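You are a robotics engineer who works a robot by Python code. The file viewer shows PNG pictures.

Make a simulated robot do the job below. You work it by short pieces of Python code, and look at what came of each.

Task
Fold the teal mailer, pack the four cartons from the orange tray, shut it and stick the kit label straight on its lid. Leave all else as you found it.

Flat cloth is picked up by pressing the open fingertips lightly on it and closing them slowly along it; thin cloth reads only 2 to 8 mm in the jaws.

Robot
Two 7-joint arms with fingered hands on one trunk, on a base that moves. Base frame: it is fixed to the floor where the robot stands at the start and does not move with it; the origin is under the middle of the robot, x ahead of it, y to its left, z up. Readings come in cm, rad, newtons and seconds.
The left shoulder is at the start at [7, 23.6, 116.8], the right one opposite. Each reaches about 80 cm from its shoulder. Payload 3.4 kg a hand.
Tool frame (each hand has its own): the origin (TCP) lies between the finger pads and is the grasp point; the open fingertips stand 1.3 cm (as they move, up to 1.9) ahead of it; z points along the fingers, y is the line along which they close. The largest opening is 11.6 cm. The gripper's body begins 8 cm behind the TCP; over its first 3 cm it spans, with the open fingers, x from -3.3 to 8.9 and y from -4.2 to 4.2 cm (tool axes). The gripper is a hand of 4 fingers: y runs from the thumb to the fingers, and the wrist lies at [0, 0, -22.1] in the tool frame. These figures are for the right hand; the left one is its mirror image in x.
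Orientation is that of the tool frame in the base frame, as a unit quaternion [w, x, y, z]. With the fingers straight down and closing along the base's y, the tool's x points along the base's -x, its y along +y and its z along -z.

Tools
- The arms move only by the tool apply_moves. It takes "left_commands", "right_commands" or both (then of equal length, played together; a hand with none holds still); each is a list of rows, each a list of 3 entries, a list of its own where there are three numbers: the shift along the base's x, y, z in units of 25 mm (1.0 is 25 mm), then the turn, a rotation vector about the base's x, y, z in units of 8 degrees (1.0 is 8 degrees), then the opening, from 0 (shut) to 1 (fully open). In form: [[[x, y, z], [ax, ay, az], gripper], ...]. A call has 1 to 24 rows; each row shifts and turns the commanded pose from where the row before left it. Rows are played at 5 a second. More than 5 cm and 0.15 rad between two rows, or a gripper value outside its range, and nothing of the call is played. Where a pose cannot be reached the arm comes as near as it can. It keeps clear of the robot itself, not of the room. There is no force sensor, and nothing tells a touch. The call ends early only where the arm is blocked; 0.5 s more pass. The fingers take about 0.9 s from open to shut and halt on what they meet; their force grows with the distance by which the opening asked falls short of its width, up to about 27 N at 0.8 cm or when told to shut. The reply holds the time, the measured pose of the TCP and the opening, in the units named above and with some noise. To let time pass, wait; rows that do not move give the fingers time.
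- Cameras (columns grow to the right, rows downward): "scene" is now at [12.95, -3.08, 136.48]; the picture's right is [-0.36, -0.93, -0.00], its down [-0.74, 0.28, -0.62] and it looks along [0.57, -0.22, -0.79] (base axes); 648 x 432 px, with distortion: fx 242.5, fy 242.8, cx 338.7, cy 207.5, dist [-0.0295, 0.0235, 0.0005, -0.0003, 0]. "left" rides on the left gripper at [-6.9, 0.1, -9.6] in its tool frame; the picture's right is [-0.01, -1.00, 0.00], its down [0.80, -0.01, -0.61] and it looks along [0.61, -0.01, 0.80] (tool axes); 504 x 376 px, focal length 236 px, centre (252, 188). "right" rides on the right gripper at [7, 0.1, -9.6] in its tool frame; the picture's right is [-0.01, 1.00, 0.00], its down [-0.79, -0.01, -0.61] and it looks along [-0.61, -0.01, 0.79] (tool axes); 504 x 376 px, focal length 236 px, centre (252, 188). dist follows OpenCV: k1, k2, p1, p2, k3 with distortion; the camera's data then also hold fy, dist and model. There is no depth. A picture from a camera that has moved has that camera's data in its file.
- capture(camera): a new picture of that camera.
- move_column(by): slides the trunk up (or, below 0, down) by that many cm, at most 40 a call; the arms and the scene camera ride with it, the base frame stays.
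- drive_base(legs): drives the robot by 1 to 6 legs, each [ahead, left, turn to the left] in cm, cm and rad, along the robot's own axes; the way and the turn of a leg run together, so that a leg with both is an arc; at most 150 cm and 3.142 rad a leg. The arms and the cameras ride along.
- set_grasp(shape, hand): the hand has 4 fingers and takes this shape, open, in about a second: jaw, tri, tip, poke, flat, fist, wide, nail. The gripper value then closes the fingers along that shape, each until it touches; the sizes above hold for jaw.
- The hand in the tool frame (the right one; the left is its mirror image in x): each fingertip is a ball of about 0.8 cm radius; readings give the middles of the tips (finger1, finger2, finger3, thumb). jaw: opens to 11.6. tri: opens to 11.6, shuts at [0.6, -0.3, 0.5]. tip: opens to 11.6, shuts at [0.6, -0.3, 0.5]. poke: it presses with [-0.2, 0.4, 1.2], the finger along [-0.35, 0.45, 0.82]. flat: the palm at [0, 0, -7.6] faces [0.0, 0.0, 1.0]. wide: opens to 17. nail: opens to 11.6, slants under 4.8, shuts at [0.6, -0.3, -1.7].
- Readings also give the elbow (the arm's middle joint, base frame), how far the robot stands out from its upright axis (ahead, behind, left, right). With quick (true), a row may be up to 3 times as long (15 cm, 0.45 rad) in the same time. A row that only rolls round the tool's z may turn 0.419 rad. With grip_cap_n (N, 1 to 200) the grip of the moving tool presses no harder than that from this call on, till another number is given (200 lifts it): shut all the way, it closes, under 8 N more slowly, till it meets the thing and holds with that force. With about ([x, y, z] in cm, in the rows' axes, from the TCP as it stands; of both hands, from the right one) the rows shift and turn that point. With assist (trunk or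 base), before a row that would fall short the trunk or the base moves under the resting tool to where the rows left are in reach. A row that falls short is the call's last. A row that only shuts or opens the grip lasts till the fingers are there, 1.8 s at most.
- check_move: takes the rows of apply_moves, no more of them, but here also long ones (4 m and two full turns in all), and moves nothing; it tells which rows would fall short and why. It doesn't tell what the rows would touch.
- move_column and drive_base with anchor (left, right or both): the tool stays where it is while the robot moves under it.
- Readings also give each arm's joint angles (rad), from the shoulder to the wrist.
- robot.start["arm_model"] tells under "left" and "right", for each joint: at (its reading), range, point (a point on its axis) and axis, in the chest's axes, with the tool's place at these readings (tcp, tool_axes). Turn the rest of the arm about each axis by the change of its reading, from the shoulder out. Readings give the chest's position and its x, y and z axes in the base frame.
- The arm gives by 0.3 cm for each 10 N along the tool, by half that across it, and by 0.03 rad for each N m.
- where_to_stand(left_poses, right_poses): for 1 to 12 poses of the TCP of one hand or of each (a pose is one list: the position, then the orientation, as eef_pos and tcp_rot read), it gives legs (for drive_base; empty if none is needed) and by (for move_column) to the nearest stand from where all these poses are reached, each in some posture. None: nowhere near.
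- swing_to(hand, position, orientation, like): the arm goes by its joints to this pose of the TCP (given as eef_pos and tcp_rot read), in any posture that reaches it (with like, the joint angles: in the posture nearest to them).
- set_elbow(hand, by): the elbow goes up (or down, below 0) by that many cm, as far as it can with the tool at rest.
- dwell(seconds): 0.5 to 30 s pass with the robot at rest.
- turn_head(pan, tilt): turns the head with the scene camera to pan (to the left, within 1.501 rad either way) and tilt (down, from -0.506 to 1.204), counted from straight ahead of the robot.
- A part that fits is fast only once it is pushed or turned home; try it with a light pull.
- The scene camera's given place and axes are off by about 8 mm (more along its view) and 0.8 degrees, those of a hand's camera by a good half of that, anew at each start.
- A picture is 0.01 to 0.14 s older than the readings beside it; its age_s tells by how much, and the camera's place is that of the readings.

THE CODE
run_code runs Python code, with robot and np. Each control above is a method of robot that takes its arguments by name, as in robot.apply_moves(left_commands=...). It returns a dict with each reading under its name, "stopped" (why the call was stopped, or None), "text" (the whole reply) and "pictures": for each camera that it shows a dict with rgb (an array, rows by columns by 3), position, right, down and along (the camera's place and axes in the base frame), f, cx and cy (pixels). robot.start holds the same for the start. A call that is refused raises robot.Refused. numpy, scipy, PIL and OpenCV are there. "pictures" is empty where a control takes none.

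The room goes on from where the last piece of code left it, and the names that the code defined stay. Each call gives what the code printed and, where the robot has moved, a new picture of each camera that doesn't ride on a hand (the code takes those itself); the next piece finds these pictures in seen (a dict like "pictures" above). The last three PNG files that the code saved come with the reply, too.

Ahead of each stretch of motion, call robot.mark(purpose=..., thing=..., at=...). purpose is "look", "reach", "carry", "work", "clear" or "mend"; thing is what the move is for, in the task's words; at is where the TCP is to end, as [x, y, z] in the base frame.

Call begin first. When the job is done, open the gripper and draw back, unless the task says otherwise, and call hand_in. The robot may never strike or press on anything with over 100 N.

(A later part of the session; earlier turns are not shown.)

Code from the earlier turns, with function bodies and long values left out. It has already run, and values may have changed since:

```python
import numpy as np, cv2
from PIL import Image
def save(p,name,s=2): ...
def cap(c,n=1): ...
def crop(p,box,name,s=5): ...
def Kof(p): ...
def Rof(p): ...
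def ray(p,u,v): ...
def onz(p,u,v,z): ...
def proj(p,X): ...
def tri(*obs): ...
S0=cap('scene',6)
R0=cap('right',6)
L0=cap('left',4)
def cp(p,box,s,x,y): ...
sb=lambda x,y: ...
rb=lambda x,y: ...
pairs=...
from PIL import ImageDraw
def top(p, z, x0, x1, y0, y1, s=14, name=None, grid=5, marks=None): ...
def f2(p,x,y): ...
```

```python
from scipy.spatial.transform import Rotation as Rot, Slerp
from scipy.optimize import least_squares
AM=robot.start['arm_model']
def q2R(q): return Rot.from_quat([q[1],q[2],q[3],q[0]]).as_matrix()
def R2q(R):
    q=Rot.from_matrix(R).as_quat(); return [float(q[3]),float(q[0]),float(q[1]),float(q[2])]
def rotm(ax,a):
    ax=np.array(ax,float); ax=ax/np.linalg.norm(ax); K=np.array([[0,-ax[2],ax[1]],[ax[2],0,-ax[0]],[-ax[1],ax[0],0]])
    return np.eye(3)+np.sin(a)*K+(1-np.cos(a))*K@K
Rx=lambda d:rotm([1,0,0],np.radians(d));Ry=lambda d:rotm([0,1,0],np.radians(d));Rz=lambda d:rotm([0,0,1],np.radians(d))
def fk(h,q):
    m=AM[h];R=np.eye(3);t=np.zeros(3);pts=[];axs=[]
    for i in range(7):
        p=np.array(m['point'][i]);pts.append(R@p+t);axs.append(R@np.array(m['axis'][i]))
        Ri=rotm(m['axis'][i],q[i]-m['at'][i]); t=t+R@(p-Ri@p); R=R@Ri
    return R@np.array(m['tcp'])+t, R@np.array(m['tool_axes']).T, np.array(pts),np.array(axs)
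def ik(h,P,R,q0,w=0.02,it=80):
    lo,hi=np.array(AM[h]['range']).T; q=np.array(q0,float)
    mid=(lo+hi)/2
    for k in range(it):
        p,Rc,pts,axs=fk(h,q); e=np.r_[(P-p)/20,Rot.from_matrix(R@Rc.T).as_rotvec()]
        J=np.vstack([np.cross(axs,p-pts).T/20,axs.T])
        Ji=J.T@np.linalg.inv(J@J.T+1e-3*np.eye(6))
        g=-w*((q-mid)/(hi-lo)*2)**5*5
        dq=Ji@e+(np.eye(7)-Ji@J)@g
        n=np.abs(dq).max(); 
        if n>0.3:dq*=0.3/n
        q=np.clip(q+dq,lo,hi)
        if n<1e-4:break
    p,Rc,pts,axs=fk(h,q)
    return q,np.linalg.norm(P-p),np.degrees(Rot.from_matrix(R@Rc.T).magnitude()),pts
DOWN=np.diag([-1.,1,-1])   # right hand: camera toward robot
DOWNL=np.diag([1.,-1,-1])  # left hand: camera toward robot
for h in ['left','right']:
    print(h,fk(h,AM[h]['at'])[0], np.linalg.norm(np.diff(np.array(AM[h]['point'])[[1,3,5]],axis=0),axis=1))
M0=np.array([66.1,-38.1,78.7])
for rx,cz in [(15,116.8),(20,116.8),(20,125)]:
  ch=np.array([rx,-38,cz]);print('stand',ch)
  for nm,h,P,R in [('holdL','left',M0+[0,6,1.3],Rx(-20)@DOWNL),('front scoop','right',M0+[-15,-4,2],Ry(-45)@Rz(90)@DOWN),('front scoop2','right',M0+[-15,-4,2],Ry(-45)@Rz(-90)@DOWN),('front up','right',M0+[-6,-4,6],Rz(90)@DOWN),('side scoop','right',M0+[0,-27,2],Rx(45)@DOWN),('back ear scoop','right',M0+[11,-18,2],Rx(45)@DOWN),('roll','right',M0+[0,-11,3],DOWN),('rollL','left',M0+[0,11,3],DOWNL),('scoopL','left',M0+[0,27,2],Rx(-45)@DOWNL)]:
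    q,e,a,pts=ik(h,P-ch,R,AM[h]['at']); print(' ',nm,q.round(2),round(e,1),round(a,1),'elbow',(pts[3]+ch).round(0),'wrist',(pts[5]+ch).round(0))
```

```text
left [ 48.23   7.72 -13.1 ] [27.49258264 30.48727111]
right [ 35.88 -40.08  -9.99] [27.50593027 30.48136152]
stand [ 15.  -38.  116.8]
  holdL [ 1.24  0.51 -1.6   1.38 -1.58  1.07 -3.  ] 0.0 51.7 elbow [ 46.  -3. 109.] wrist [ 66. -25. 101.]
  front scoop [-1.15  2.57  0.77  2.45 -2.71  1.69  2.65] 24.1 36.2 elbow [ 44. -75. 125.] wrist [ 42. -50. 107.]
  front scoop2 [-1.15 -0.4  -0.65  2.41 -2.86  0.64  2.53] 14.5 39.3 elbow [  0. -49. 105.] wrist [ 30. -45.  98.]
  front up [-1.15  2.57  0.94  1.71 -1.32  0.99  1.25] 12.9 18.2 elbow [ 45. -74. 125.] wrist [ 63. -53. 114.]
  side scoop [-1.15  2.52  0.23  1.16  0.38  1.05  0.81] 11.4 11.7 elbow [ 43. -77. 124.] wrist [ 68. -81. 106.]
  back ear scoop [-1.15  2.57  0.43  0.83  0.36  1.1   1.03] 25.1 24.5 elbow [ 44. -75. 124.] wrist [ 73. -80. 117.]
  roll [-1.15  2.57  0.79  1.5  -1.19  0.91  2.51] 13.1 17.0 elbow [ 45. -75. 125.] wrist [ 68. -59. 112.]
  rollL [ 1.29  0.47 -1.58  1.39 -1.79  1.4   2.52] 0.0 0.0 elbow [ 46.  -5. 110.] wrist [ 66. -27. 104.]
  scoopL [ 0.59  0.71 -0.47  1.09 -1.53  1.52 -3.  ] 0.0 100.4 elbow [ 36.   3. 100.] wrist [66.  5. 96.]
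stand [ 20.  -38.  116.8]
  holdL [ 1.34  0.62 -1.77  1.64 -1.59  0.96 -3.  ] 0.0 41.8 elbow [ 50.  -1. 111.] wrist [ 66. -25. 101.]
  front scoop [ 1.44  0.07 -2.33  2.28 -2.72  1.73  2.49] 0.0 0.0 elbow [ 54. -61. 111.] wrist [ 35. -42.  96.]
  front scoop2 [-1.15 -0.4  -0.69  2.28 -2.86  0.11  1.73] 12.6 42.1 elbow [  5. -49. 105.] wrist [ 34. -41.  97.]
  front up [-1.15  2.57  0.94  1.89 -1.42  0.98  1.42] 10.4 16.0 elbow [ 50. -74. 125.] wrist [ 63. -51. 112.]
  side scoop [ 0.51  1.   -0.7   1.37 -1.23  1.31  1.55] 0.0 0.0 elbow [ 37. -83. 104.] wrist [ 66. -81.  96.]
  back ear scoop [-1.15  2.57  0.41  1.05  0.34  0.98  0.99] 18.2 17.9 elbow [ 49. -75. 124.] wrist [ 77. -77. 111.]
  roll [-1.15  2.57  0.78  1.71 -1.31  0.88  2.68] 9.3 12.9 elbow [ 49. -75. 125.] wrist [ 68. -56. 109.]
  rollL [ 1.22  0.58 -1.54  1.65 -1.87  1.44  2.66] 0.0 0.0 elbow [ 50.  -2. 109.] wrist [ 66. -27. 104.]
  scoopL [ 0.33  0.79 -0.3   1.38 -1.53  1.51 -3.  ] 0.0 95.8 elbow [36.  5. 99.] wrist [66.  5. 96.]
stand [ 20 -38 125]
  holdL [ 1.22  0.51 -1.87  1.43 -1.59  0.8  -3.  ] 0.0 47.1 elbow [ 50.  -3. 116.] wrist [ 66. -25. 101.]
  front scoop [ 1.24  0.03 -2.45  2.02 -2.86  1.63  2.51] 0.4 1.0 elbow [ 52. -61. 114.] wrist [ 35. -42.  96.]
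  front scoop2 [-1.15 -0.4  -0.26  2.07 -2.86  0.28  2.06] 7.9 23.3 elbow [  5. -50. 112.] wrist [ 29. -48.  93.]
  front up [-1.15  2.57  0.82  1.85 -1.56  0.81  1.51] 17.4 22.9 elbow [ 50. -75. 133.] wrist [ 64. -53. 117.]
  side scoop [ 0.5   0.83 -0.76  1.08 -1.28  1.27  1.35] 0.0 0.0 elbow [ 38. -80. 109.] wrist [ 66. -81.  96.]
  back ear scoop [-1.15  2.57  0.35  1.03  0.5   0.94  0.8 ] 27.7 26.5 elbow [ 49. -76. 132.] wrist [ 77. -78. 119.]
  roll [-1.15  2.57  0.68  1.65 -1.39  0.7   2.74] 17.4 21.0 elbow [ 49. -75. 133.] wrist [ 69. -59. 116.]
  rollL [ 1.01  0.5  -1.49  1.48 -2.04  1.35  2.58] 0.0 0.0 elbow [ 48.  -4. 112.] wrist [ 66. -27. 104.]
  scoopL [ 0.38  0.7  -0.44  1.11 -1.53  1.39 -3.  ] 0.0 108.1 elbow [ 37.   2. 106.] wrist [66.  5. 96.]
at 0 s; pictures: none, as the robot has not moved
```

```python
def ik(h,P,R,q0,w=0.01):
    lo,hi=np.array(AM[h]['range']).T; q0=np.clip(np.array(q0,float),lo+1e-3,hi-1e-3)
    def f(q):
        p,Rc,pts,axs=fk(h,q)
        return np.r_[(P-p)/10,Rot.from_matrix(R@Rc.T).as_rotvec(),w*(q-q0)]
    def J(q):
        p,Rc,pts,axs=fk(h,q)
        return np.vstack([-np.cross(axs,p-pts).T/10,-axs.T,w*np.eye(7)])
    q=least_squares(f,q0,J,bounds=(lo,hi),max_nfev=60).x
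    p,Rc,pts,axs=fk(h,q)
    return q,np.linalg.norm(P-p),np.degrees(Rot.from_matrix(R@Rc.T).magnitude()),pts
def ikm(h,P,R):
    out=[]
    for q7 in [-2.5,0,2.5]:
      for q5 in [-1.4,1.4]:
        s=[0.9,0.8,-1.0,1.6,q5,1.4*(-np.sign(q5)),q7]
        r=ik(h,P,R,s)
        if r[1]<.3 and r[2]<1 and not any(np.abs(r[0]-o[0]).max()<.8 for o in out): out.append(r)
    return out
ch=np.array([20,-38,116.8])
for nm,h,P,R in [('holdL','left',M0+[0,6,1.3],Rx(-20)@DOWNL),('holdL2','left',M0+[0,6,1.3],Rx(-20)@Rz(90)@DOWNL),('holdL3','left',M0+[0,6,1.3],Rx(-20)@Rz(-90)@DOWNL),('holdL4','left',M0+[0,6,1.3],Rx(-20)@DOWN),('front scoop','right',M0+[-15,-4,2],Ry(-45)@Rz(90)@DOWN),('front scoop2','right',M0+[-15,-4,2],Ry(-45)@Rz(-90)@DOWN),('front up','right',M0+[-6,-4,6],Rz(90)@DOWN),('side scoop','right',M0+[0,-27,2],Rx(45)@DOWN),('back ear scoop','right',M0+[11,-18,2],Rx(45)@DOWN),('roll','right',M0+[0,-11,3],DOWN),('rollL','left',M0+[0,11,3],DOWNL),('scoopL','left',M0+[0,27,2],Rx(-45)@DOWNL),('scoopL2','left',M0+[0,27,2],Rx(-45)@DOWN)]:
    print(nm)
    for q,e,a,pts in ikm(h,P-ch,R): print('    ',q.round(2),'elbow',(pts[3]+ch).round(0),'wrist',(pts[5]+ch).round(0))
```

```text
holdL
     [ 0.7   0.49 -0.93  1.63  1.06 -1.45 -0.73] elbow [44. -3. 99.] wrist [ 66. -25. 101.]
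     [ 0.7   0.5  -0.94  1.63 -2.07  1.44  2.41] elbow [44. -3. 99.] wrist [ 66. -25. 101.]
holdL2
     [ 0.9   0.59 -1.21  1.63 -1.9   1.28 -2.23] elbow [ 46.  -1. 103.] wrist [ 66. -25. 101.]
     [ 1.9   0.26 -2.57  1.63 -0.69  0.44 -2.52] elbow [ 53.  -9. 123.] wrist [ 66. -25. 101.]
     [ 0.79  0.55 -1.06  1.63  1.15 -1.37  0.88] elbow [ 45.  -2. 100.] wrist [ 66. -25. 101.]
holdL3
     [ 0.67  0.48 -0.9   1.63 -2.1   1.47  0.83] elbow [44. -4. 98.] wrist [ 66. -25. 101.]
     [ 0.84  0.57 -1.13  1.63  1.19 -1.33 -2.24] elbow [ 46.  -2. 101.] wrist [ 66. -25. 101.]
holdL4
     [ 0.78  0.54 -1.04  1.63 -2.    1.38 -0.7 ] elbow [ 45.  -2. 100.] wrist [ 66. -25. 101.]
     [ 0.61  0.43 -0.81  1.63  0.97 -1.52  2.36] elbow [43. -5. 97.] wrist [ 66. -25. 101.]
front scoop
     [-0.36  0.29 -0.99  2.28 -0.79 -1.37 -2.2 ] elbow [ 19. -67.  91.] wrist [ 35. -42.  96.]
     [ 0.55  0.51 -1.69  2.28 -0.3  -1.79 -1.53] elbow [ 40. -72.  95.] wrist [ 35. -42.  96.]
     [ 1.29  0.2  -2.24  2.28 -2.86  1.8   2.31] elbow [ 52. -65. 108.] wrist [ 35. -42.  96.]
     [-0.22  0.37 -1.09  2.28  2.42  1.47  1.05] elbow [ 22. -69.  91.] wrist [ 35. -42.  96.]
front scoop2
     [ 1.29  0.21 -2.24  2.28 -2.86  1.79 -0.83] elbow [ 52. -65. 108.] wrist [ 35. -42.  96.]
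     [-0.35  0.3  -0.99  2.28 -0.78 -1.37  0.95] elbow [ 19. -67.  91.] wrist [ 35. -42.  96.]
     [ 1.13  0.31 -2.13  2.28  0.14 -1.83  2.15] elbow [ 50. -68. 104.] wrist [ 35. -42.  96.]
front up
     [ 0.63  0.24 -0.88  1.83 -2.46  2.01  1.04] elbow [ 44. -66.  96.] wrist [ 60. -42. 107.]
     [ 0.99  0.42 -1.26  1.83  1.07 -1.73 -1.86] elbow [ 49. -70. 103.] wrist [ 60. -42. 107.]
side scoop
     [ 0.61  1.05 -0.88  1.37  2.01 -1.24 -1.62] elbow [ 37. -84. 105.] wrist [ 66. -81.  96.]
     [ 0.74  1.09 -1.08  1.37 -1.03  1.18  1.49] elbow [ 38. -85. 107.] wrist [ 66. -81.  96.]
back ear scoop
     [ 0.9   0.52 -0.83  0.8   1.72 -1.37 -1.6 ] elbow [ 47. -73. 103.] wrist [ 77. -72.  96.]
     [ 0.96  0.56 -1.03  0.8  -1.25  1.31  1.53] elbow [ 48. -74. 104.] wrist [ 77. -72.  96.]
roll
     [ 0.79  0.47 -0.99  1.66  0.9  -1.75 -0.65] elbow [ 46. -72. 100.] wrist [ 66. -49. 104.]
     [ 0.79  0.47 -0.98  1.66 -2.25  1.76  2.49] elbow [ 46. -72. 100.] wrist [ 66. -49. 104.]
     [ 0.32 -0.4  -0.05  1.66  2.74  1.99  1.59] elbow [ 37. -51.  94.] wrist [ 66. -49. 104.]
rollL
     [ 0.79  0.46 -0.99  1.65  0.89 -1.76 -0.65] elbow [ 46.  -4. 100.] wrist [ 66. -27. 104.]
     [ 0.79  0.45 -0.98  1.65 -2.25  1.76  2.49] elbow [ 46.  -4. 100.] wrist [ 66. -27. 104.]
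     [ 0.32 -0.4  -0.06  1.65  2.75  1.99  1.6 ] elbow [ 37. -25.  94.] wrist [ 66. -27. 104.]
scoopL
     [ 0.61  1.05 -0.88  1.38  2.   -1.23 -1.6 ] elbow [ 37.   8. 105.] wrist [66.  5. 96.]
     [ 0.74  1.09 -1.08  1.38 -1.04  1.17  1.5 ] elbow [ 38.   9. 107.] wrist [66.  5. 96.]
scoopL2
     [ 0.69  1.08 -1.01  1.38 -1.07  1.19 -1.62] elbow [ 38.   9. 106.] wrist [66.  5. 96.]
     [ 1.69  0.99 -2.46  1.38 -0.25  0.91 -2.03] elbow [ 43.   8. 116.] wrist [66.  5. 96.]
     [ 0.66  1.07 -0.96  1.38  2.05 -1.21  1.53] elbow [ 37.   9. 106.] wrist [66.  5. 96.]
at 0 s; pictures: none, as the robot has not moved
```

```python
print('leg',onz(S0,437,279,0),onz(R0,176,56,0),'base',onz(L0,216,140,25),onz(L0,318,145,25),onz(L0,265,121,25))
robot.mark(purpose='reach',thing='teal mailer',at=[67.8,-30.6,103.6])
r=robot.drive_base(legs=[[19,-38,0]])
print(r['text'])
r=robot.turn_head(pan=0.1,tilt=0.95)
S1=cap('scene',4);R1=cap('right',3);L1=cap('left',3)
save(S1,'a.png');save(L1,'b.png');save(R1,'c.png')
print(r['text'])
```

```text
leg [ 42.51718587 -75.82647335   0.        ] [ 45.76114212 -73.09094605   0.        ] base [12.55009326 21.95036491 25.        ] [ 10.69350196 -19.89041987  25.        ] [20.72697062  2.37502325 25.        ]
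t: 2.7
left_eef_pos: [67.79, -29.66, 103.47]
left_tcp_rot: [-0.001, -0.001, 1.0, 0.0]
left_gripper_width: 11.58
left_shape: jaw
left_fingertips: [[-1.97, 6.58, 0.57], [1.92, 6.63, 0.6], [1.9, -6.6, 0.45], [-1.87, -6.65, 0.56]]
left_joint angles: [1.604, 0.443, -1.342, 1.55, -1.545, 1.815, -0.457]
left_elbow: [51.8, -4.89, 118.43]
right_eef_pos: [55.53, -77.6, 106.72]
right_tcp_rot: [0.0, -0.001, 1.0, 0.0]
right_gripper_width: 11.6
right_shape: jaw
right_fingertips: [[1.84, 6.64, 0.51], [-1.94, 6.56, 0.56], [-1.91, -6.67, 0.47], [1.9, -6.47, 0.55]]
right_joint angles: [0.311, 1.803, -0.04, 2.023, -1.248, 1.716, 2.004]
right_elbow: [27.0, -88.0, 123.5]
trunk travel left (down, up): [-67.5, 26.5]
robot x, y, heading: [19.2, -37.65, -0.003]
stands out: [58.2, 26.3, 39.8, 57.2]
chest position: [19.28, -37.59, 116.76]
chest axes: [[1.0, 0.001, -0.0017], [-0.001, 1.0, -0.0001], [0.0017, 0.0001, 1.0]]
head pan, tilt: [-0.367, 0.906]
t: 4.0
left_eef_pos: [67.8, -29.96, 103.33]
left_tcp_rot: [-0.001, -0.001, 1.0, 0.001]
left_gripper_width: 11.58
left_shape: jaw
left_fingertips: [[-1.97, 6.58, 0.57], [1.92, 6.63, 0.6], [1.9, -6.6, 0.45], [-1.87, -6.65, 0.56]]
left_joint angles: [1.606, 0.442, -1.344, 1.546, -1.546, 1.813, -0.457]
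left_elbow: [51.8, -4.89, 118.43]
right_eef_pos: [55.45, -77.73, 106.46]
right_tcp_rot: [0.0, -0.001, 1.0, 0.001]
right_gripper_width: 11.6
right_shape: jaw
right_fingertips: [[1.84, 6.64, 0.51], [-1.94, 6.56, 0.56], [-1.91, -6.67, 0.47], [1.9, -6.47, 0.55]]
right_joint angles: [0.309, 1.801, -0.042, 2.019, -1.25, 1.716, 2.002]
right_elbow: [27.0, -88.0, 123.5]
trunk travel left (down, up): [-67.5, 26.5]
robot x, y, heading: [19.2, -37.65, -0.003]
stands out: [58.3, 26.3, 39.5, 57.3]
chest position: [19.35, -37.57, 116.76]
chest axes: [[1.0, 0.001, -0.0024], [-0.0009, 1.0, 0.0011], [0.0024, -0.0011, 1.0]]
head pan, tilt: [0.101, 0.949]
at 4 s; pictures: scene, a.png, b.png, c.png
```

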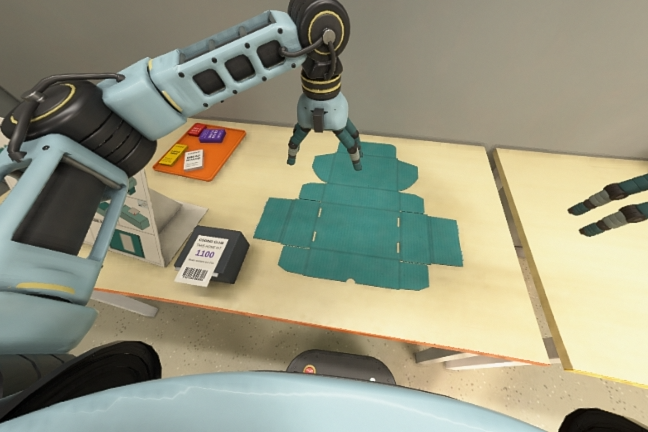

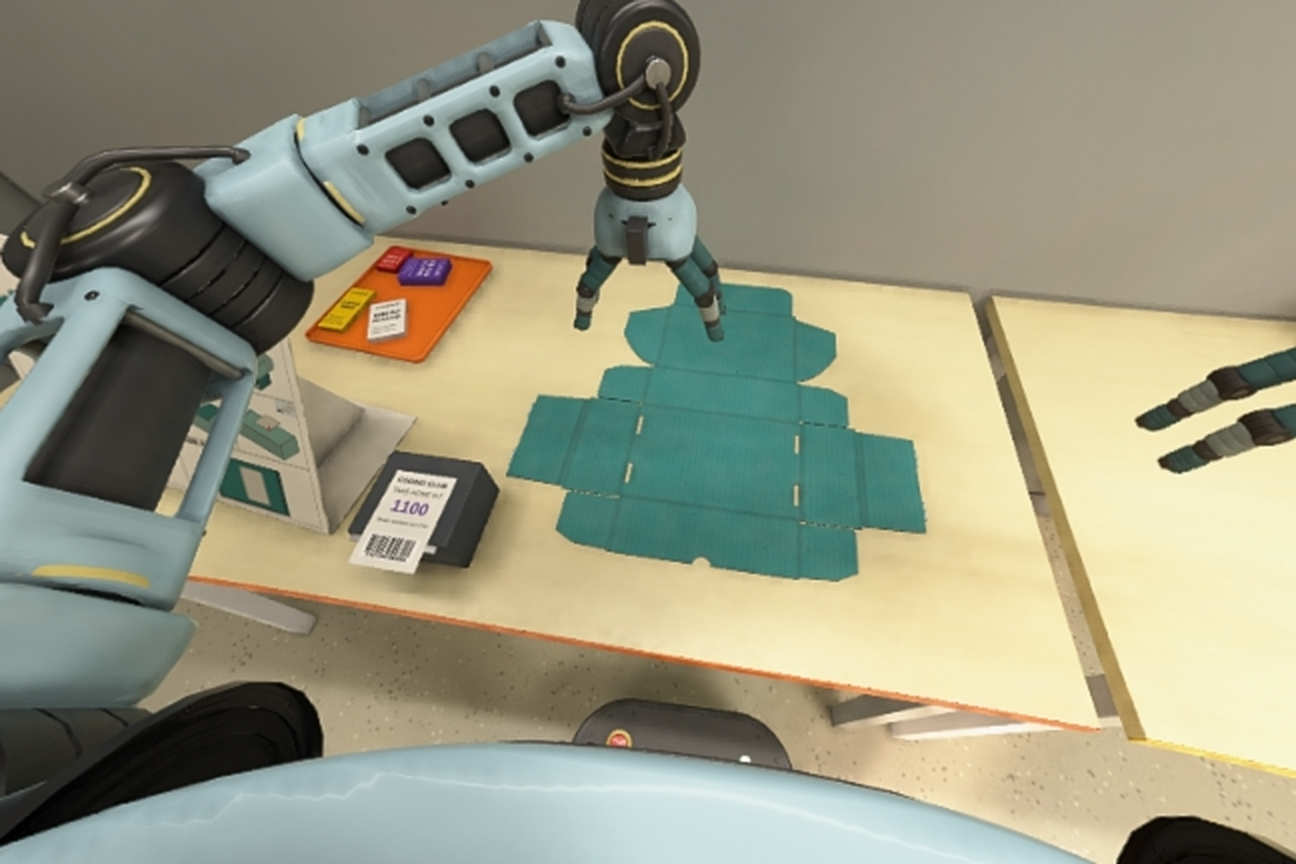

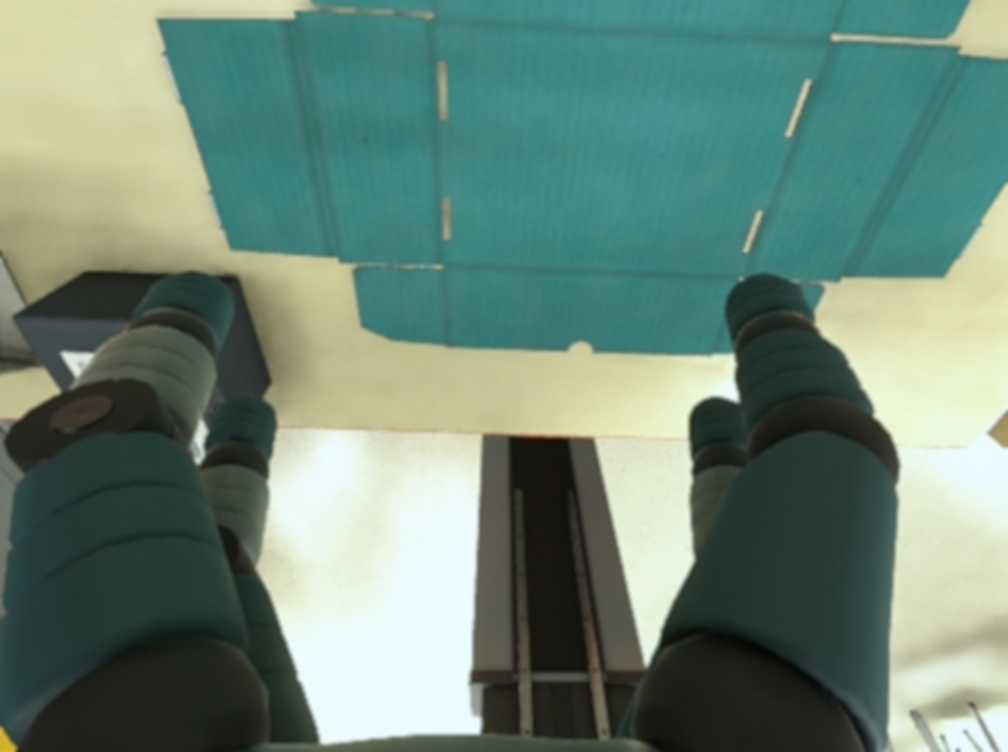

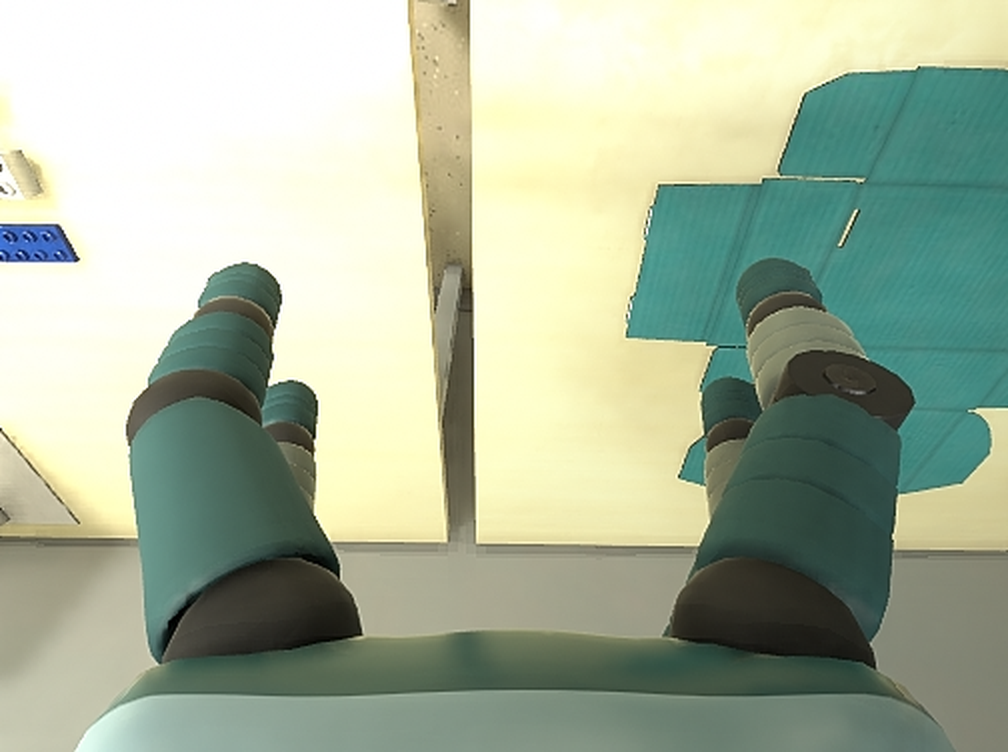

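```python
top(S1,78.7,45,108,-70,-5,16,'a.png');top(L1,78.7,45,80,-70,-5,18,'b.png');top(R1,78.7,45,100,-70,-35,16,'c.png');
```

```text
at 4 s; pictures: a.png, b.png, c.png
```

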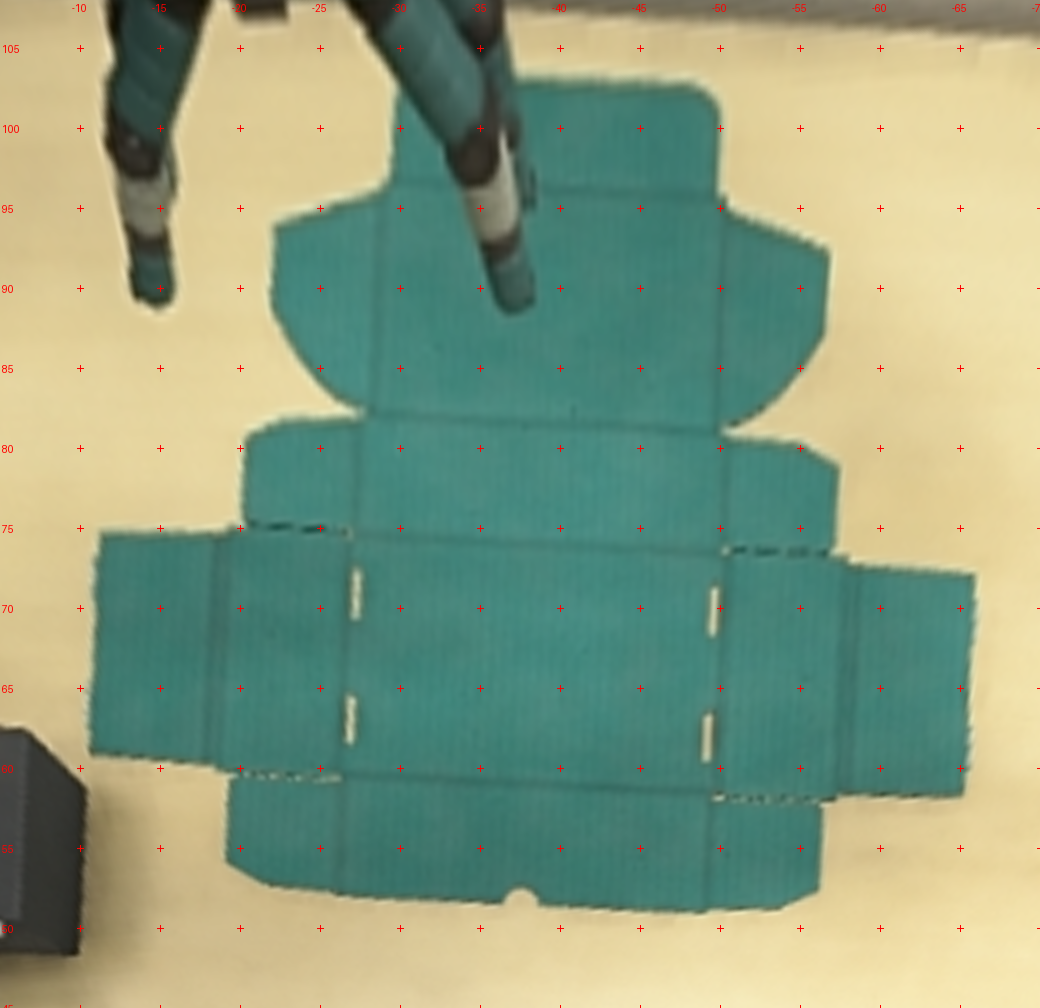

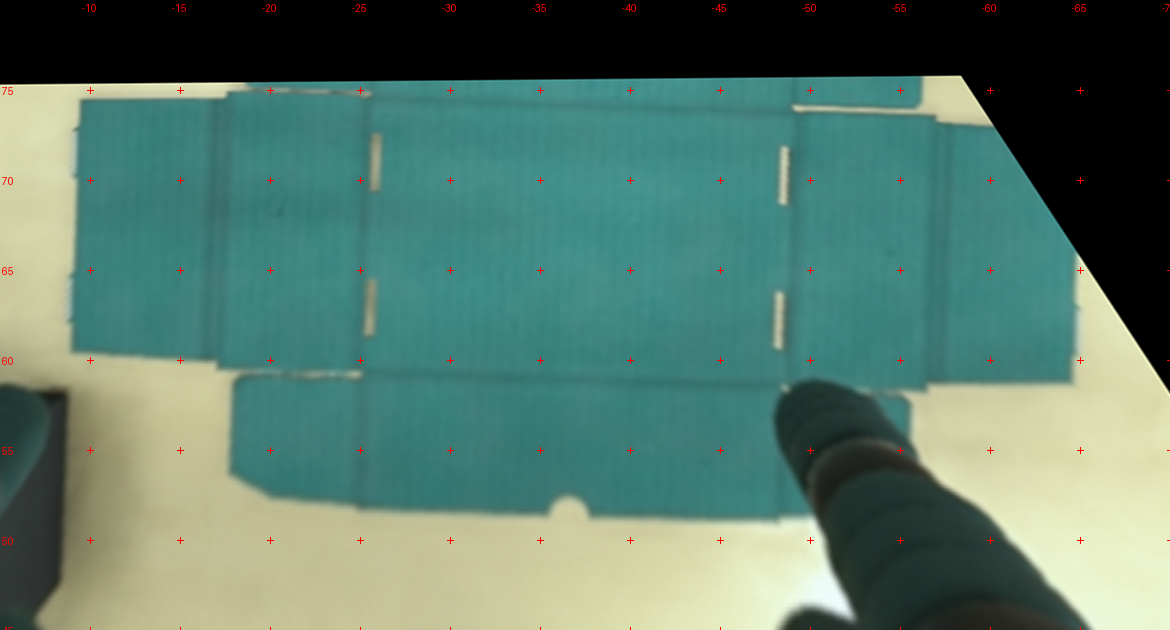

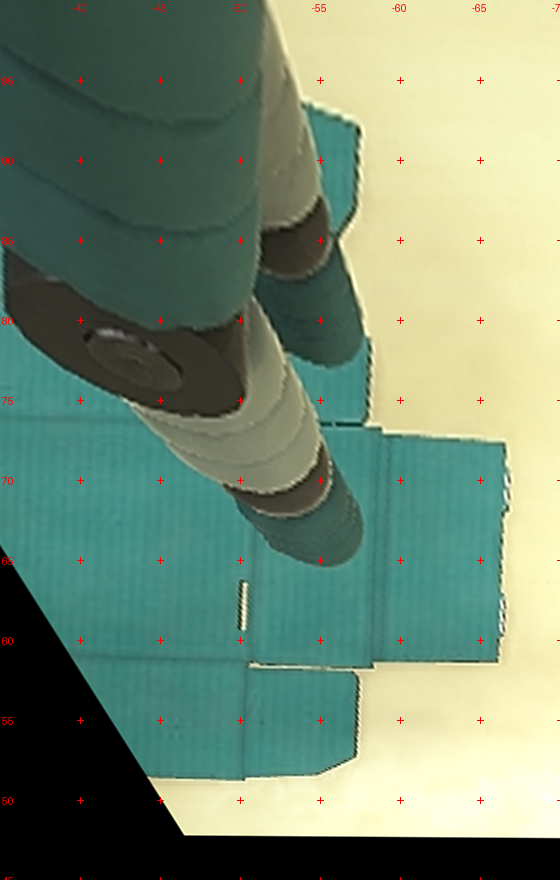

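```python
def state(n=6):
    rs=[robot.capture(camera='scene') for i in range(n)]
    st={}
    for h in ['left','right']:
        st[h]=(np.mean([r[h+'_eef_pos'] for r in rs],0),Rot.from_matrix([q2R(r[h+'_tcp_rot']) for r in rs]).mean().as_matrix())
        st[h+'_sd']=np.std([r[h+'_eef_pos'] for r in rs],0)
        st[h+'_tips']=np.array(rs[-1][h+'_fingertips']); st[h+'_q']=np.array(rs[-1][h+'_joint angles']); st[h+'_w']=rs[-1][h+'_gripper_width']
    st['chest']=np.array(rs[-1]['chest position']);st['r']=rs[-1]
    return st
st1=state();print(st1['left'][0],st1['left_sd'],st1['right'][0],st1['right_sd'])
def tipsw(st,h): return st[h][0]+st[h+'_tips']@st[h][1].T
def ov(p,pts,box,name,s=5,rad=None,col=(255,0,0)):
    im=Image.fromarray(p['rgb']).crop(box); im=im.resize((im.width*s,im.height*s),Image.BICUBIC);D=ImageDraw.Draw(im)
    pts=np.atleast_2d(pts)
    for X,(u,v) in zip(pts,proj(p,pts)):
        a,b=(u+.5-box[0])*s,(v+.5-box[1])*s
        r=2 if rad is None else rad*p['f']/((X-p['position'])@p['along'])*s
        D.ellipse([a-abs(r),b-abs(r),a+abs(r),b+abs(r)],outline=col)
    im.save(name)
ov(S1,tipsw(st1,'left'),(270,100,380,185),'a.png',10,0.8)
ov(L1,tipsw(st1,'left'),(40,110,460,260),'b.png',3,0.8)
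ov(R1,tipsw(st1,'right'),(40,110,460,260),'c.png',3,0.8)
```

```text
Traceback (most recent call last):
  File "code10", line 10, in <module>
    st1=state();print(st1['left'][0],st1['left_sd'],st1['right'][0],st1['right_sd'])
  File "code10", line 5, in state
    st[h]=(np.mean([r[h+'_eef_pos'] for r in rs],0),Rot.from_matrix([q2R(r[h+'_tcp_rot']) for r in rs]).mean().as_matrix())
                    ~^^^^^^^^^^^^^^
KeyError: 'left_eef_pos'
at 4 s; pictures: none, as the robot has not moved
```

```python
c=robot.capture(camera='left');print(c.keys(),c['text'])
print(np.std([robot.capture(camera='left')['pictures']['left']['position'] for i in range(5)],0))
def mkst(r):
    st={'r':r,'chest':np.array(r['chest position'])}
    for h in ['left','right']:
        st[h]=(np.array(r[h+'_eef_pos']),q2R(r[h+'_tcp_rot']))
        st[h+'_tips']=np.array(r[h+'_fingertips']); st[h+'_q']=np.array(r[h+'_joint angles']); st[h+'_w']=r[h+'_gripper_width']
    return st
st1=mkst(r);st0=mkst(robot.start)
def tipsw(st,h): return st[h][0]+st[h+'_tips']@st[h][1].T
def ov(p,pts,box,name,s=5,rad=None,col=(255,0,0)):
    im=Image.fromarray(p['rgb']).crop(box); im=im.resize((im.width*s,im.height*s),Image.BICUBIC);D=ImageDraw.Draw(im)
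    pts=np.atleast_2d(pts)
    for X,(u,v) in zip(pts,proj(p,pts)):
        a,b=(u+.5-box[0])*s,(v+.5-box[1])*s
        r=2 if rad is None else rad*p['f']/((X-p['position'])@p['along'])*s
        D.ellipse([a-abs(r),b-abs(r),a+abs(r),b+abs(r)],outline=col)
    im.save(name)
for h,p,st in [('left',L0,st0),('left',L1,st1),('right',R0,st0),('right',R1,st1)]: print(h,p['position'],st[h][1].T@(p['position']-st[h][0]))
ov(S1,tipsw(st1,'left'),(270,100,380,185),'a.png',10,0.8)
ov(L1,tipsw(st1,'left'),(40,110,460,260),'b.png',3,0.8)
ov(R1,tipsw(st1,'right'),(40,110,460,260),'c.png',3,0.8)
```

```text
dict_keys(['stopped', 'text', 'taken', 'pictures']) taken
[0.00000000e+00 0.00000000e+00 1.42108547e-14]
left [ 55.72   7.59 113.07] [-6.94106644  0.17893356 -9.47356213]
left [ 74.85 -29.82 113.18] [-7.03057184  0.14563322 -9.86379494]
right [ 29.38 -40.24 116.11] [ 7.12996672  0.03327993 -9.50996672]
right [ 48.45 -77.82 116.09] [ 7.00014674 -0.05673971 -9.63014674]
at 4 s; pictures: a.png, b.png, c.png
```

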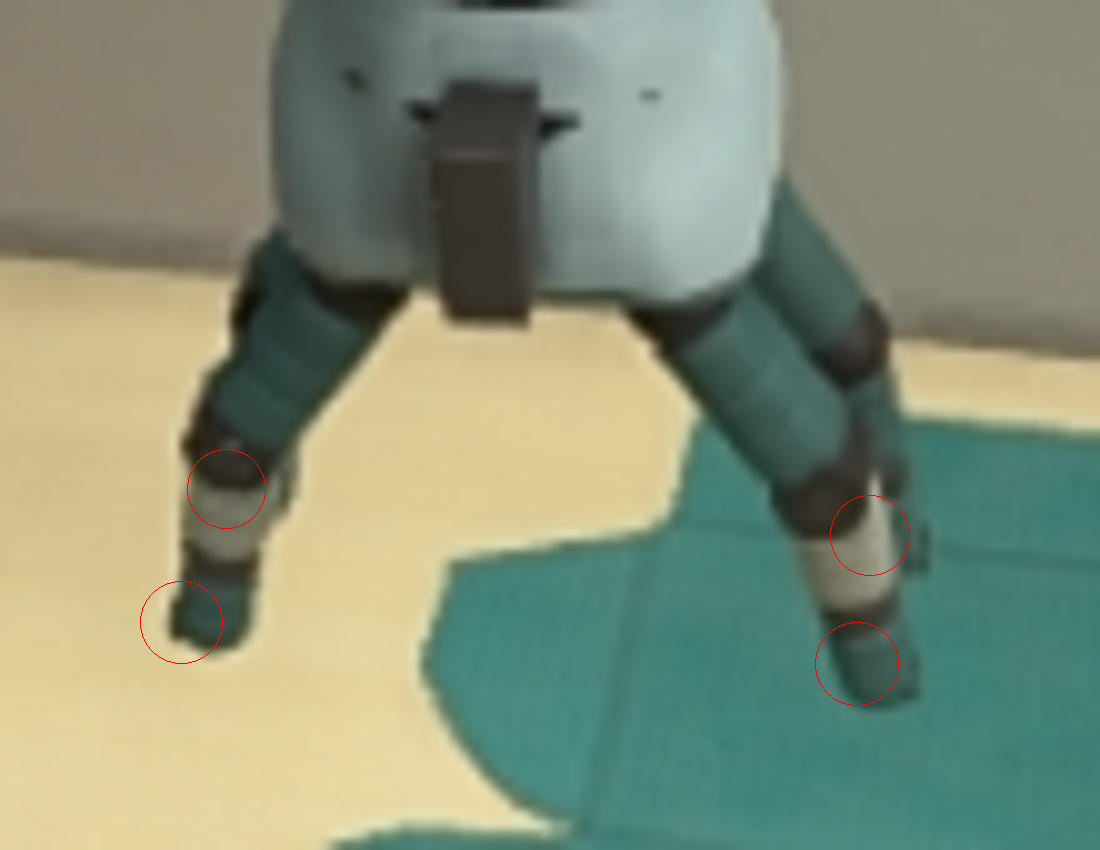

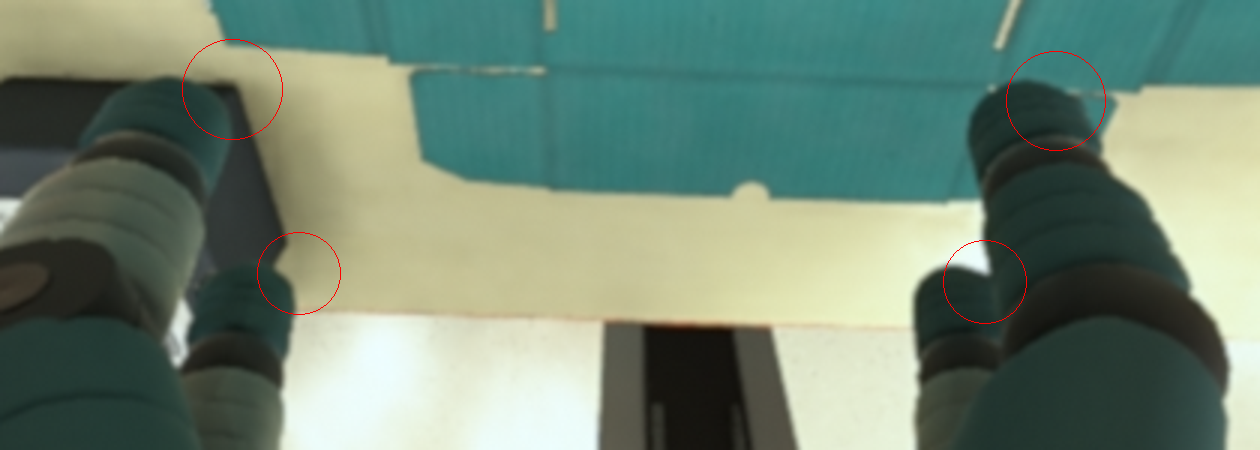

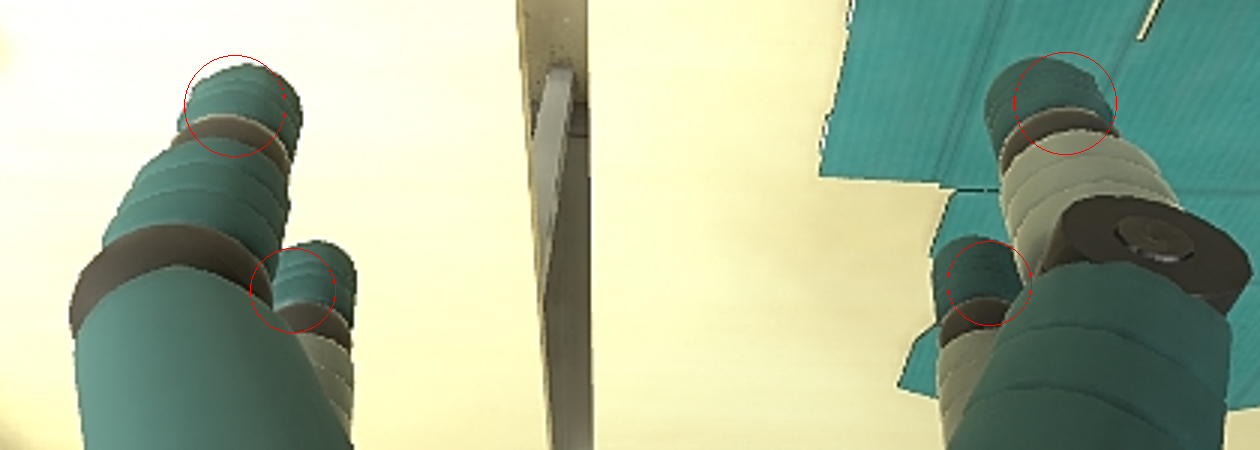

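```python
CAL={'scene':np.zeros(6),'left':np.zeros(6),'right':np.zeros(6)}
def corr(p,c):
    R=Rof(p);q=dict(p);q['position']=np.array(p['position'])+R.T@c[:3]
    R2=Rot.from_rotvec(c[3:]).as_matrix()@R;q['right'],q['down'],q['along']=R2
    return q
def rp(p,x1,y1,s,a,b): return proj(p,[x1-(b+.5)/s,y1-(a+.5)/s,78.7])[0]
OBS=[]
def add(p,cam,fr,d):
    for k,(a,b) in d.items(): OBS.append((p,cam,k,rp(p,*fr,a,b),0.5))
add(S1,'scene',(108,-5,16),dict(sBL=(356,594),sFL=(350,720),sBR=(714,611),sFR=(707,737),iLB=(101,533),iLF=(89,753),iRB=(976,573),iRF=(964,796),notch=(521,887),eFL=(226,861),eFR=(819,889),dL=(274,227),dR=(830,251)))
add(L1,'left',(80,-5,18),dict(sBL=(376,162),sFL=(370,308),sBR=(784,176),sFR=(779,321),iLB=(80,99),iLF=(71,352),iRF=(1073,383),notch=(569,495),eFL=(229,473)))
add(R1,'right',(100,-35,16),dict(sFR=(243,605),iRB=(507,442),iRF=(498,661),eFR=(356,757),dR=(361,126)))
add(S0,'scene',(110,10,14),dict(sBL=(517,557),sFL=(512,667),sBR=(830,573),sFR=(825,682),iLB=(295,504),iRB=(1059,541),notch=(662,813),eFL=(404,793),eFR=(923,815),dL=(446,237),dR=(932,255)))
add(R0,'right',(110,10,14),dict(sBL=(519,556),sFL=(515,666),sBR=(829,568),sFR=(825,678),notch=(665,810),eFL=(409,789),eFR=(924,809),dL=(444,238),dR=(926,254)))
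OBS.append((L0,'left','eFL',np.array(cp(L0,(200,0),4,1035,126)[1:]),0.7))
crop(S1,(160,215,260,300),'a.png',10)
def add3(k,*l):
    for (p,u,v),cam in l: OBS.append((p,cam,k,np.array([u,v]),0.6))
s0=lambda x,y:(cp(S0,(215,120),8,x,y),'scene'); l0=lambda x,y:(cp(L0,(200,0),4,x,y),'left'); r0=lambda x,y:(cp(R0,(400,120),5,x,y),'right')
add3('LabFR',s0(679,654),l0(833,41),(f2(S1,457,478),'scene'))
add3('LabFL',s0(457,706),l0(503,23),r0(432,410),(f2(S1,397,471),'scene'))
add3('LabNR',s0(760,929),l0(668,507),r0(410,101),(f2(S1,413,574),'scene'))
add3('LabNL',s0(518,994),l0(417,499),(f2(S1,349,564),'scene'))
FIX=[]
CAMOFF={'left':np.array([-6.97,0.13,-9.62]),'right':np.array([7.03,0.05,-9.58])}
def camtip(p,h,st,i): return p['position']+st[h][1]@(st[h+'_tips'][i]-CAMOFF[h])
for i,(a,b) in {0:(175,128),1:(250,305),3:(1020,131),2:(956,309)}.items(): FIX.append((L1,'left',camtip(L1,'left',st1,i),np.array(cp(L1,(40,110),3,a,b)[1:]),4))
for i,(a,b) in {3:(249,115),2:(315,282),0:(1036,108),1:(975,278)}.items(): FIX.append((R1,'right',camtip(R1,'right',st1,i),np.array(cp(R1,(40,110),3,a,b)[1:]),4))
for i,(a,b) in {1:(212,612),2:(875,668)}.items(): FIX.append((S1,'scene',camtip(L1,'left',st1,i),np.array(cp(S1,(270,100),10,a,b)[1:]),1))
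def BA(odo=True):
    global PT,ZT,ODO
    keys=sorted({o[2] for o in OBS}); cams=['scene','left','right']
    X0=[]
    for k in keys:
        ob=[o for o in OBS if o[2]==k]
        X0.append(tri(*[(o[0],*o[3]) for o in ob])[0] if k[0].isupper() else onz(ob[0][0],*ob[0][3],78.7))
    def f(x):
        c={n:x[6*i:6*i+6] for i,n in enumerate(cams)};z=x[18];od=x[19:22];X=x[22:].reshape(-1,3);res=[]
        cache={}
        def P(p,cam):
            if id(p) not in cache:
                q=corr(p,c[cam])
                if any(p is t for t in (S0,R0,L0)):
                    Q=rotm([0,0,1],od[2]);q['position']=Q@q['position']+[od[0],od[1],0]
                    for a in ['right','down','along']:q[a]=Q@q[a]
                cache[id(p)]=q
            return cache[id(p)]
        for p,cam,k,uv,s in OBS: res+=list((proj(P(p,cam),X[keys.index(k)])[0]-uv)/s)
        for p,cam,Xw,uv,s in FIX: res+=list((proj(P(p,cam),Xw)[0]-uv)/s)
        for i,k in enumerate(keys):
            if not k[0].isupper(): res.append((X[i,2]-z)/0.1)
        for n in cams:
            s=1 if n=='scene' else .6
            res+=list(c[n]/(s*np.array([.6,.6,1,.01,.01,.01])))
        res+=list(od/[.2,.2,.002])
        return np.array(res)
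    s=least_squares(f,np.r_[np.zeros(18),78.7,np.zeros(3),np.ravel(X0)],x_scale='jac');x=s.x
    sd=np.sqrt(np.diag(np.linalg.inv(s.jac.T@s.jac)))
    for i,n in enumerate(cams): CAL[n]=x[6*i:6*i+6];print(n,CAL[n][:3].round(2),np.degrees(CAL[n][3:]).round(2))
    ZT=x[18];ODO=x[19:22];print('z',ZT,sd[18],'odo',ODO,'rms',np.sqrt(np.mean(s.fun**2)))
    PT={k:x[22+3*i:25+3*i] for i,k in enumerate(keys)}
    for k in keys:print(k,PT[k].round(2))
BA()
```

```text
scene [ 0.02 -0.06 -1.04] [0.09 0.39 0.57]
left [ 0.62 -0.44  0.15] [-0.05 -0.21 -0.23]
right [-0.09  0.12 -0.68] [-0.02 -0.05 -0.01]
z 78.00635194713784 0.1472687793677297 odo [-0.07464183  0.06175053 -0.00055806] rms 0.4344135750049246
LabFL [56.06  0.22 85.6 ]
LabFR [55.8  -7.43 85.57]
LabNL [44.67  0.51 85.31]
LabNR [44.43 -7.09 85.38]
dL [ 94.57 -21.15  78.02]
dR [ 93.47 -56.81  77.97]
eFL [ 53.83 -18.51  78.02]
eFR [ 52.5  -56.59  78.02]
iLB [ 74.79 -10.21  78.04]
iLF [60.67 -9.67 78.02]
iRB [ 72.86 -66.38  78.01]
iRF [ 58.7  -65.85  78.03]
notch [ 52.5  -37.48  77.99]
sBL [ 71.22 -26.68  77.99]
sBR [ 70.39 -49.63  77.97]
sFL [ 63.07 -26.36  78.02]
sFR [ 62.27 -49.31  78.  ]
at 4 s; pictures: a.png
```

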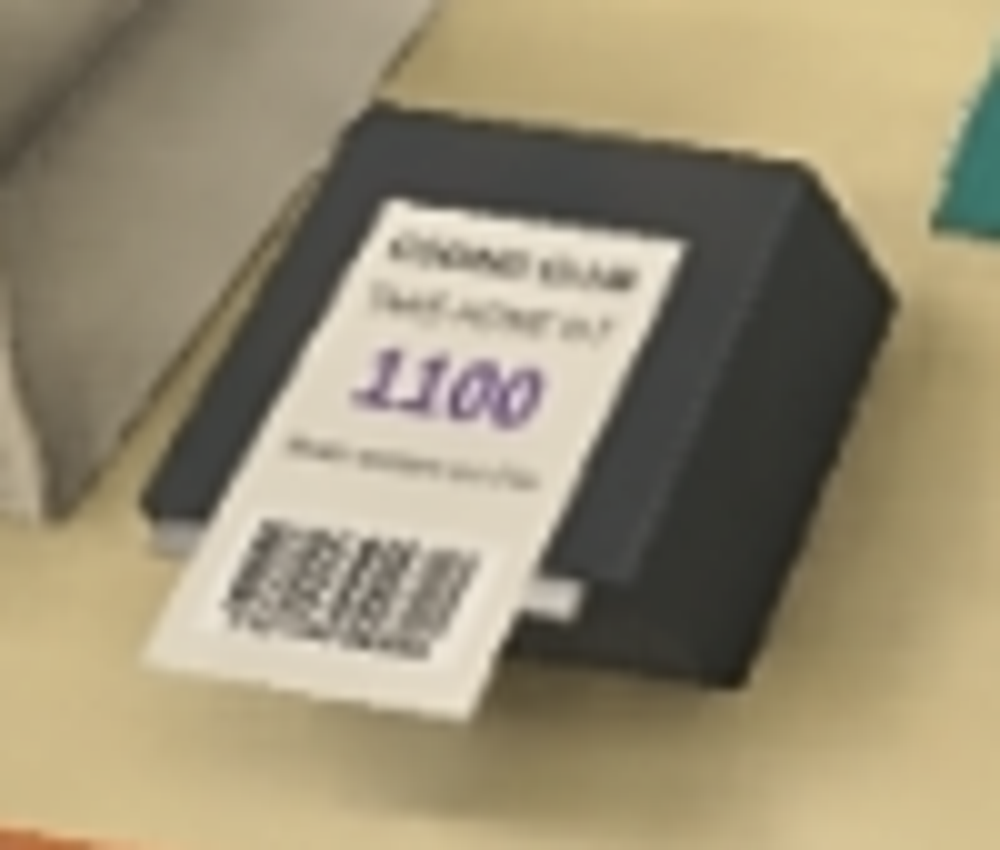

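```python
rawcap=cap
def cap(c,n=2): return corr(rawcap(c,n),CAL[c])
BO=np.array([66.74,-38.0,78.0]);BR=Rz(-2.05)   # box frame: a (depth, away), b (left), h (up from top of flat base)
def W(a,b=None,h=None):
    v=np.array(a if b is None else [a,b,h],float); return BO+v@BR.T
def B(X): return (np.array(X,float)-BO)@BR
def inbox(p):
    q=dict(p);q['position']=B(p['position'])
    for a in ['right','down','along']:q[a]=BR.T@p[a]
    return q
for k in PT:print(k,B(PT[k]).round(2))
top(inbox(corr(S1,CAL['scene'])),0,-18,40,-30,30,20,'a.png',grid=2.5);
top(inbox(corr(L1,CAL['left'])),0,-17,10,0,30,40,'b.png',grid=1);
top(inbox(corr(R0,CAL['right'])),0,5,40,-22,22,25,'c.png',grid=1);
```

```text
LabFL [-12.04  37.81   7.6 ]
LabFR [-12.03  30.16   7.57]
LabNL [-23.44  37.7    7.31]
LabNR [-23.4   30.09   7.38]
dL [2.721e+01 1.783e+01 2.000e-02]
dR [ 27.39 -17.84  -0.03]
eFL [-13.6   19.02   0.02]
eFR [-13.57 -19.09   0.02]
iLB [ 7.05 28.06  0.04]
iLF [-7.08e+00  2.81e+01  2.00e-02]
iRB [ 7.130e+00 -2.814e+01  1.000e-02]
iRF [ -7.04 -28.12   0.03]
notch [-1.425e+01  1.000e-02 -1.000e-02]
sBL [ 4.080e+00  1.148e+01 -1.000e-02]
sBR [  4.07 -11.49  -0.03]
sFL [-4.09 11.5   0.02]
sFR [ -4.07 -11.46  -0.  ]
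at 4 s; pictures: a.png, b.png, c.png
```

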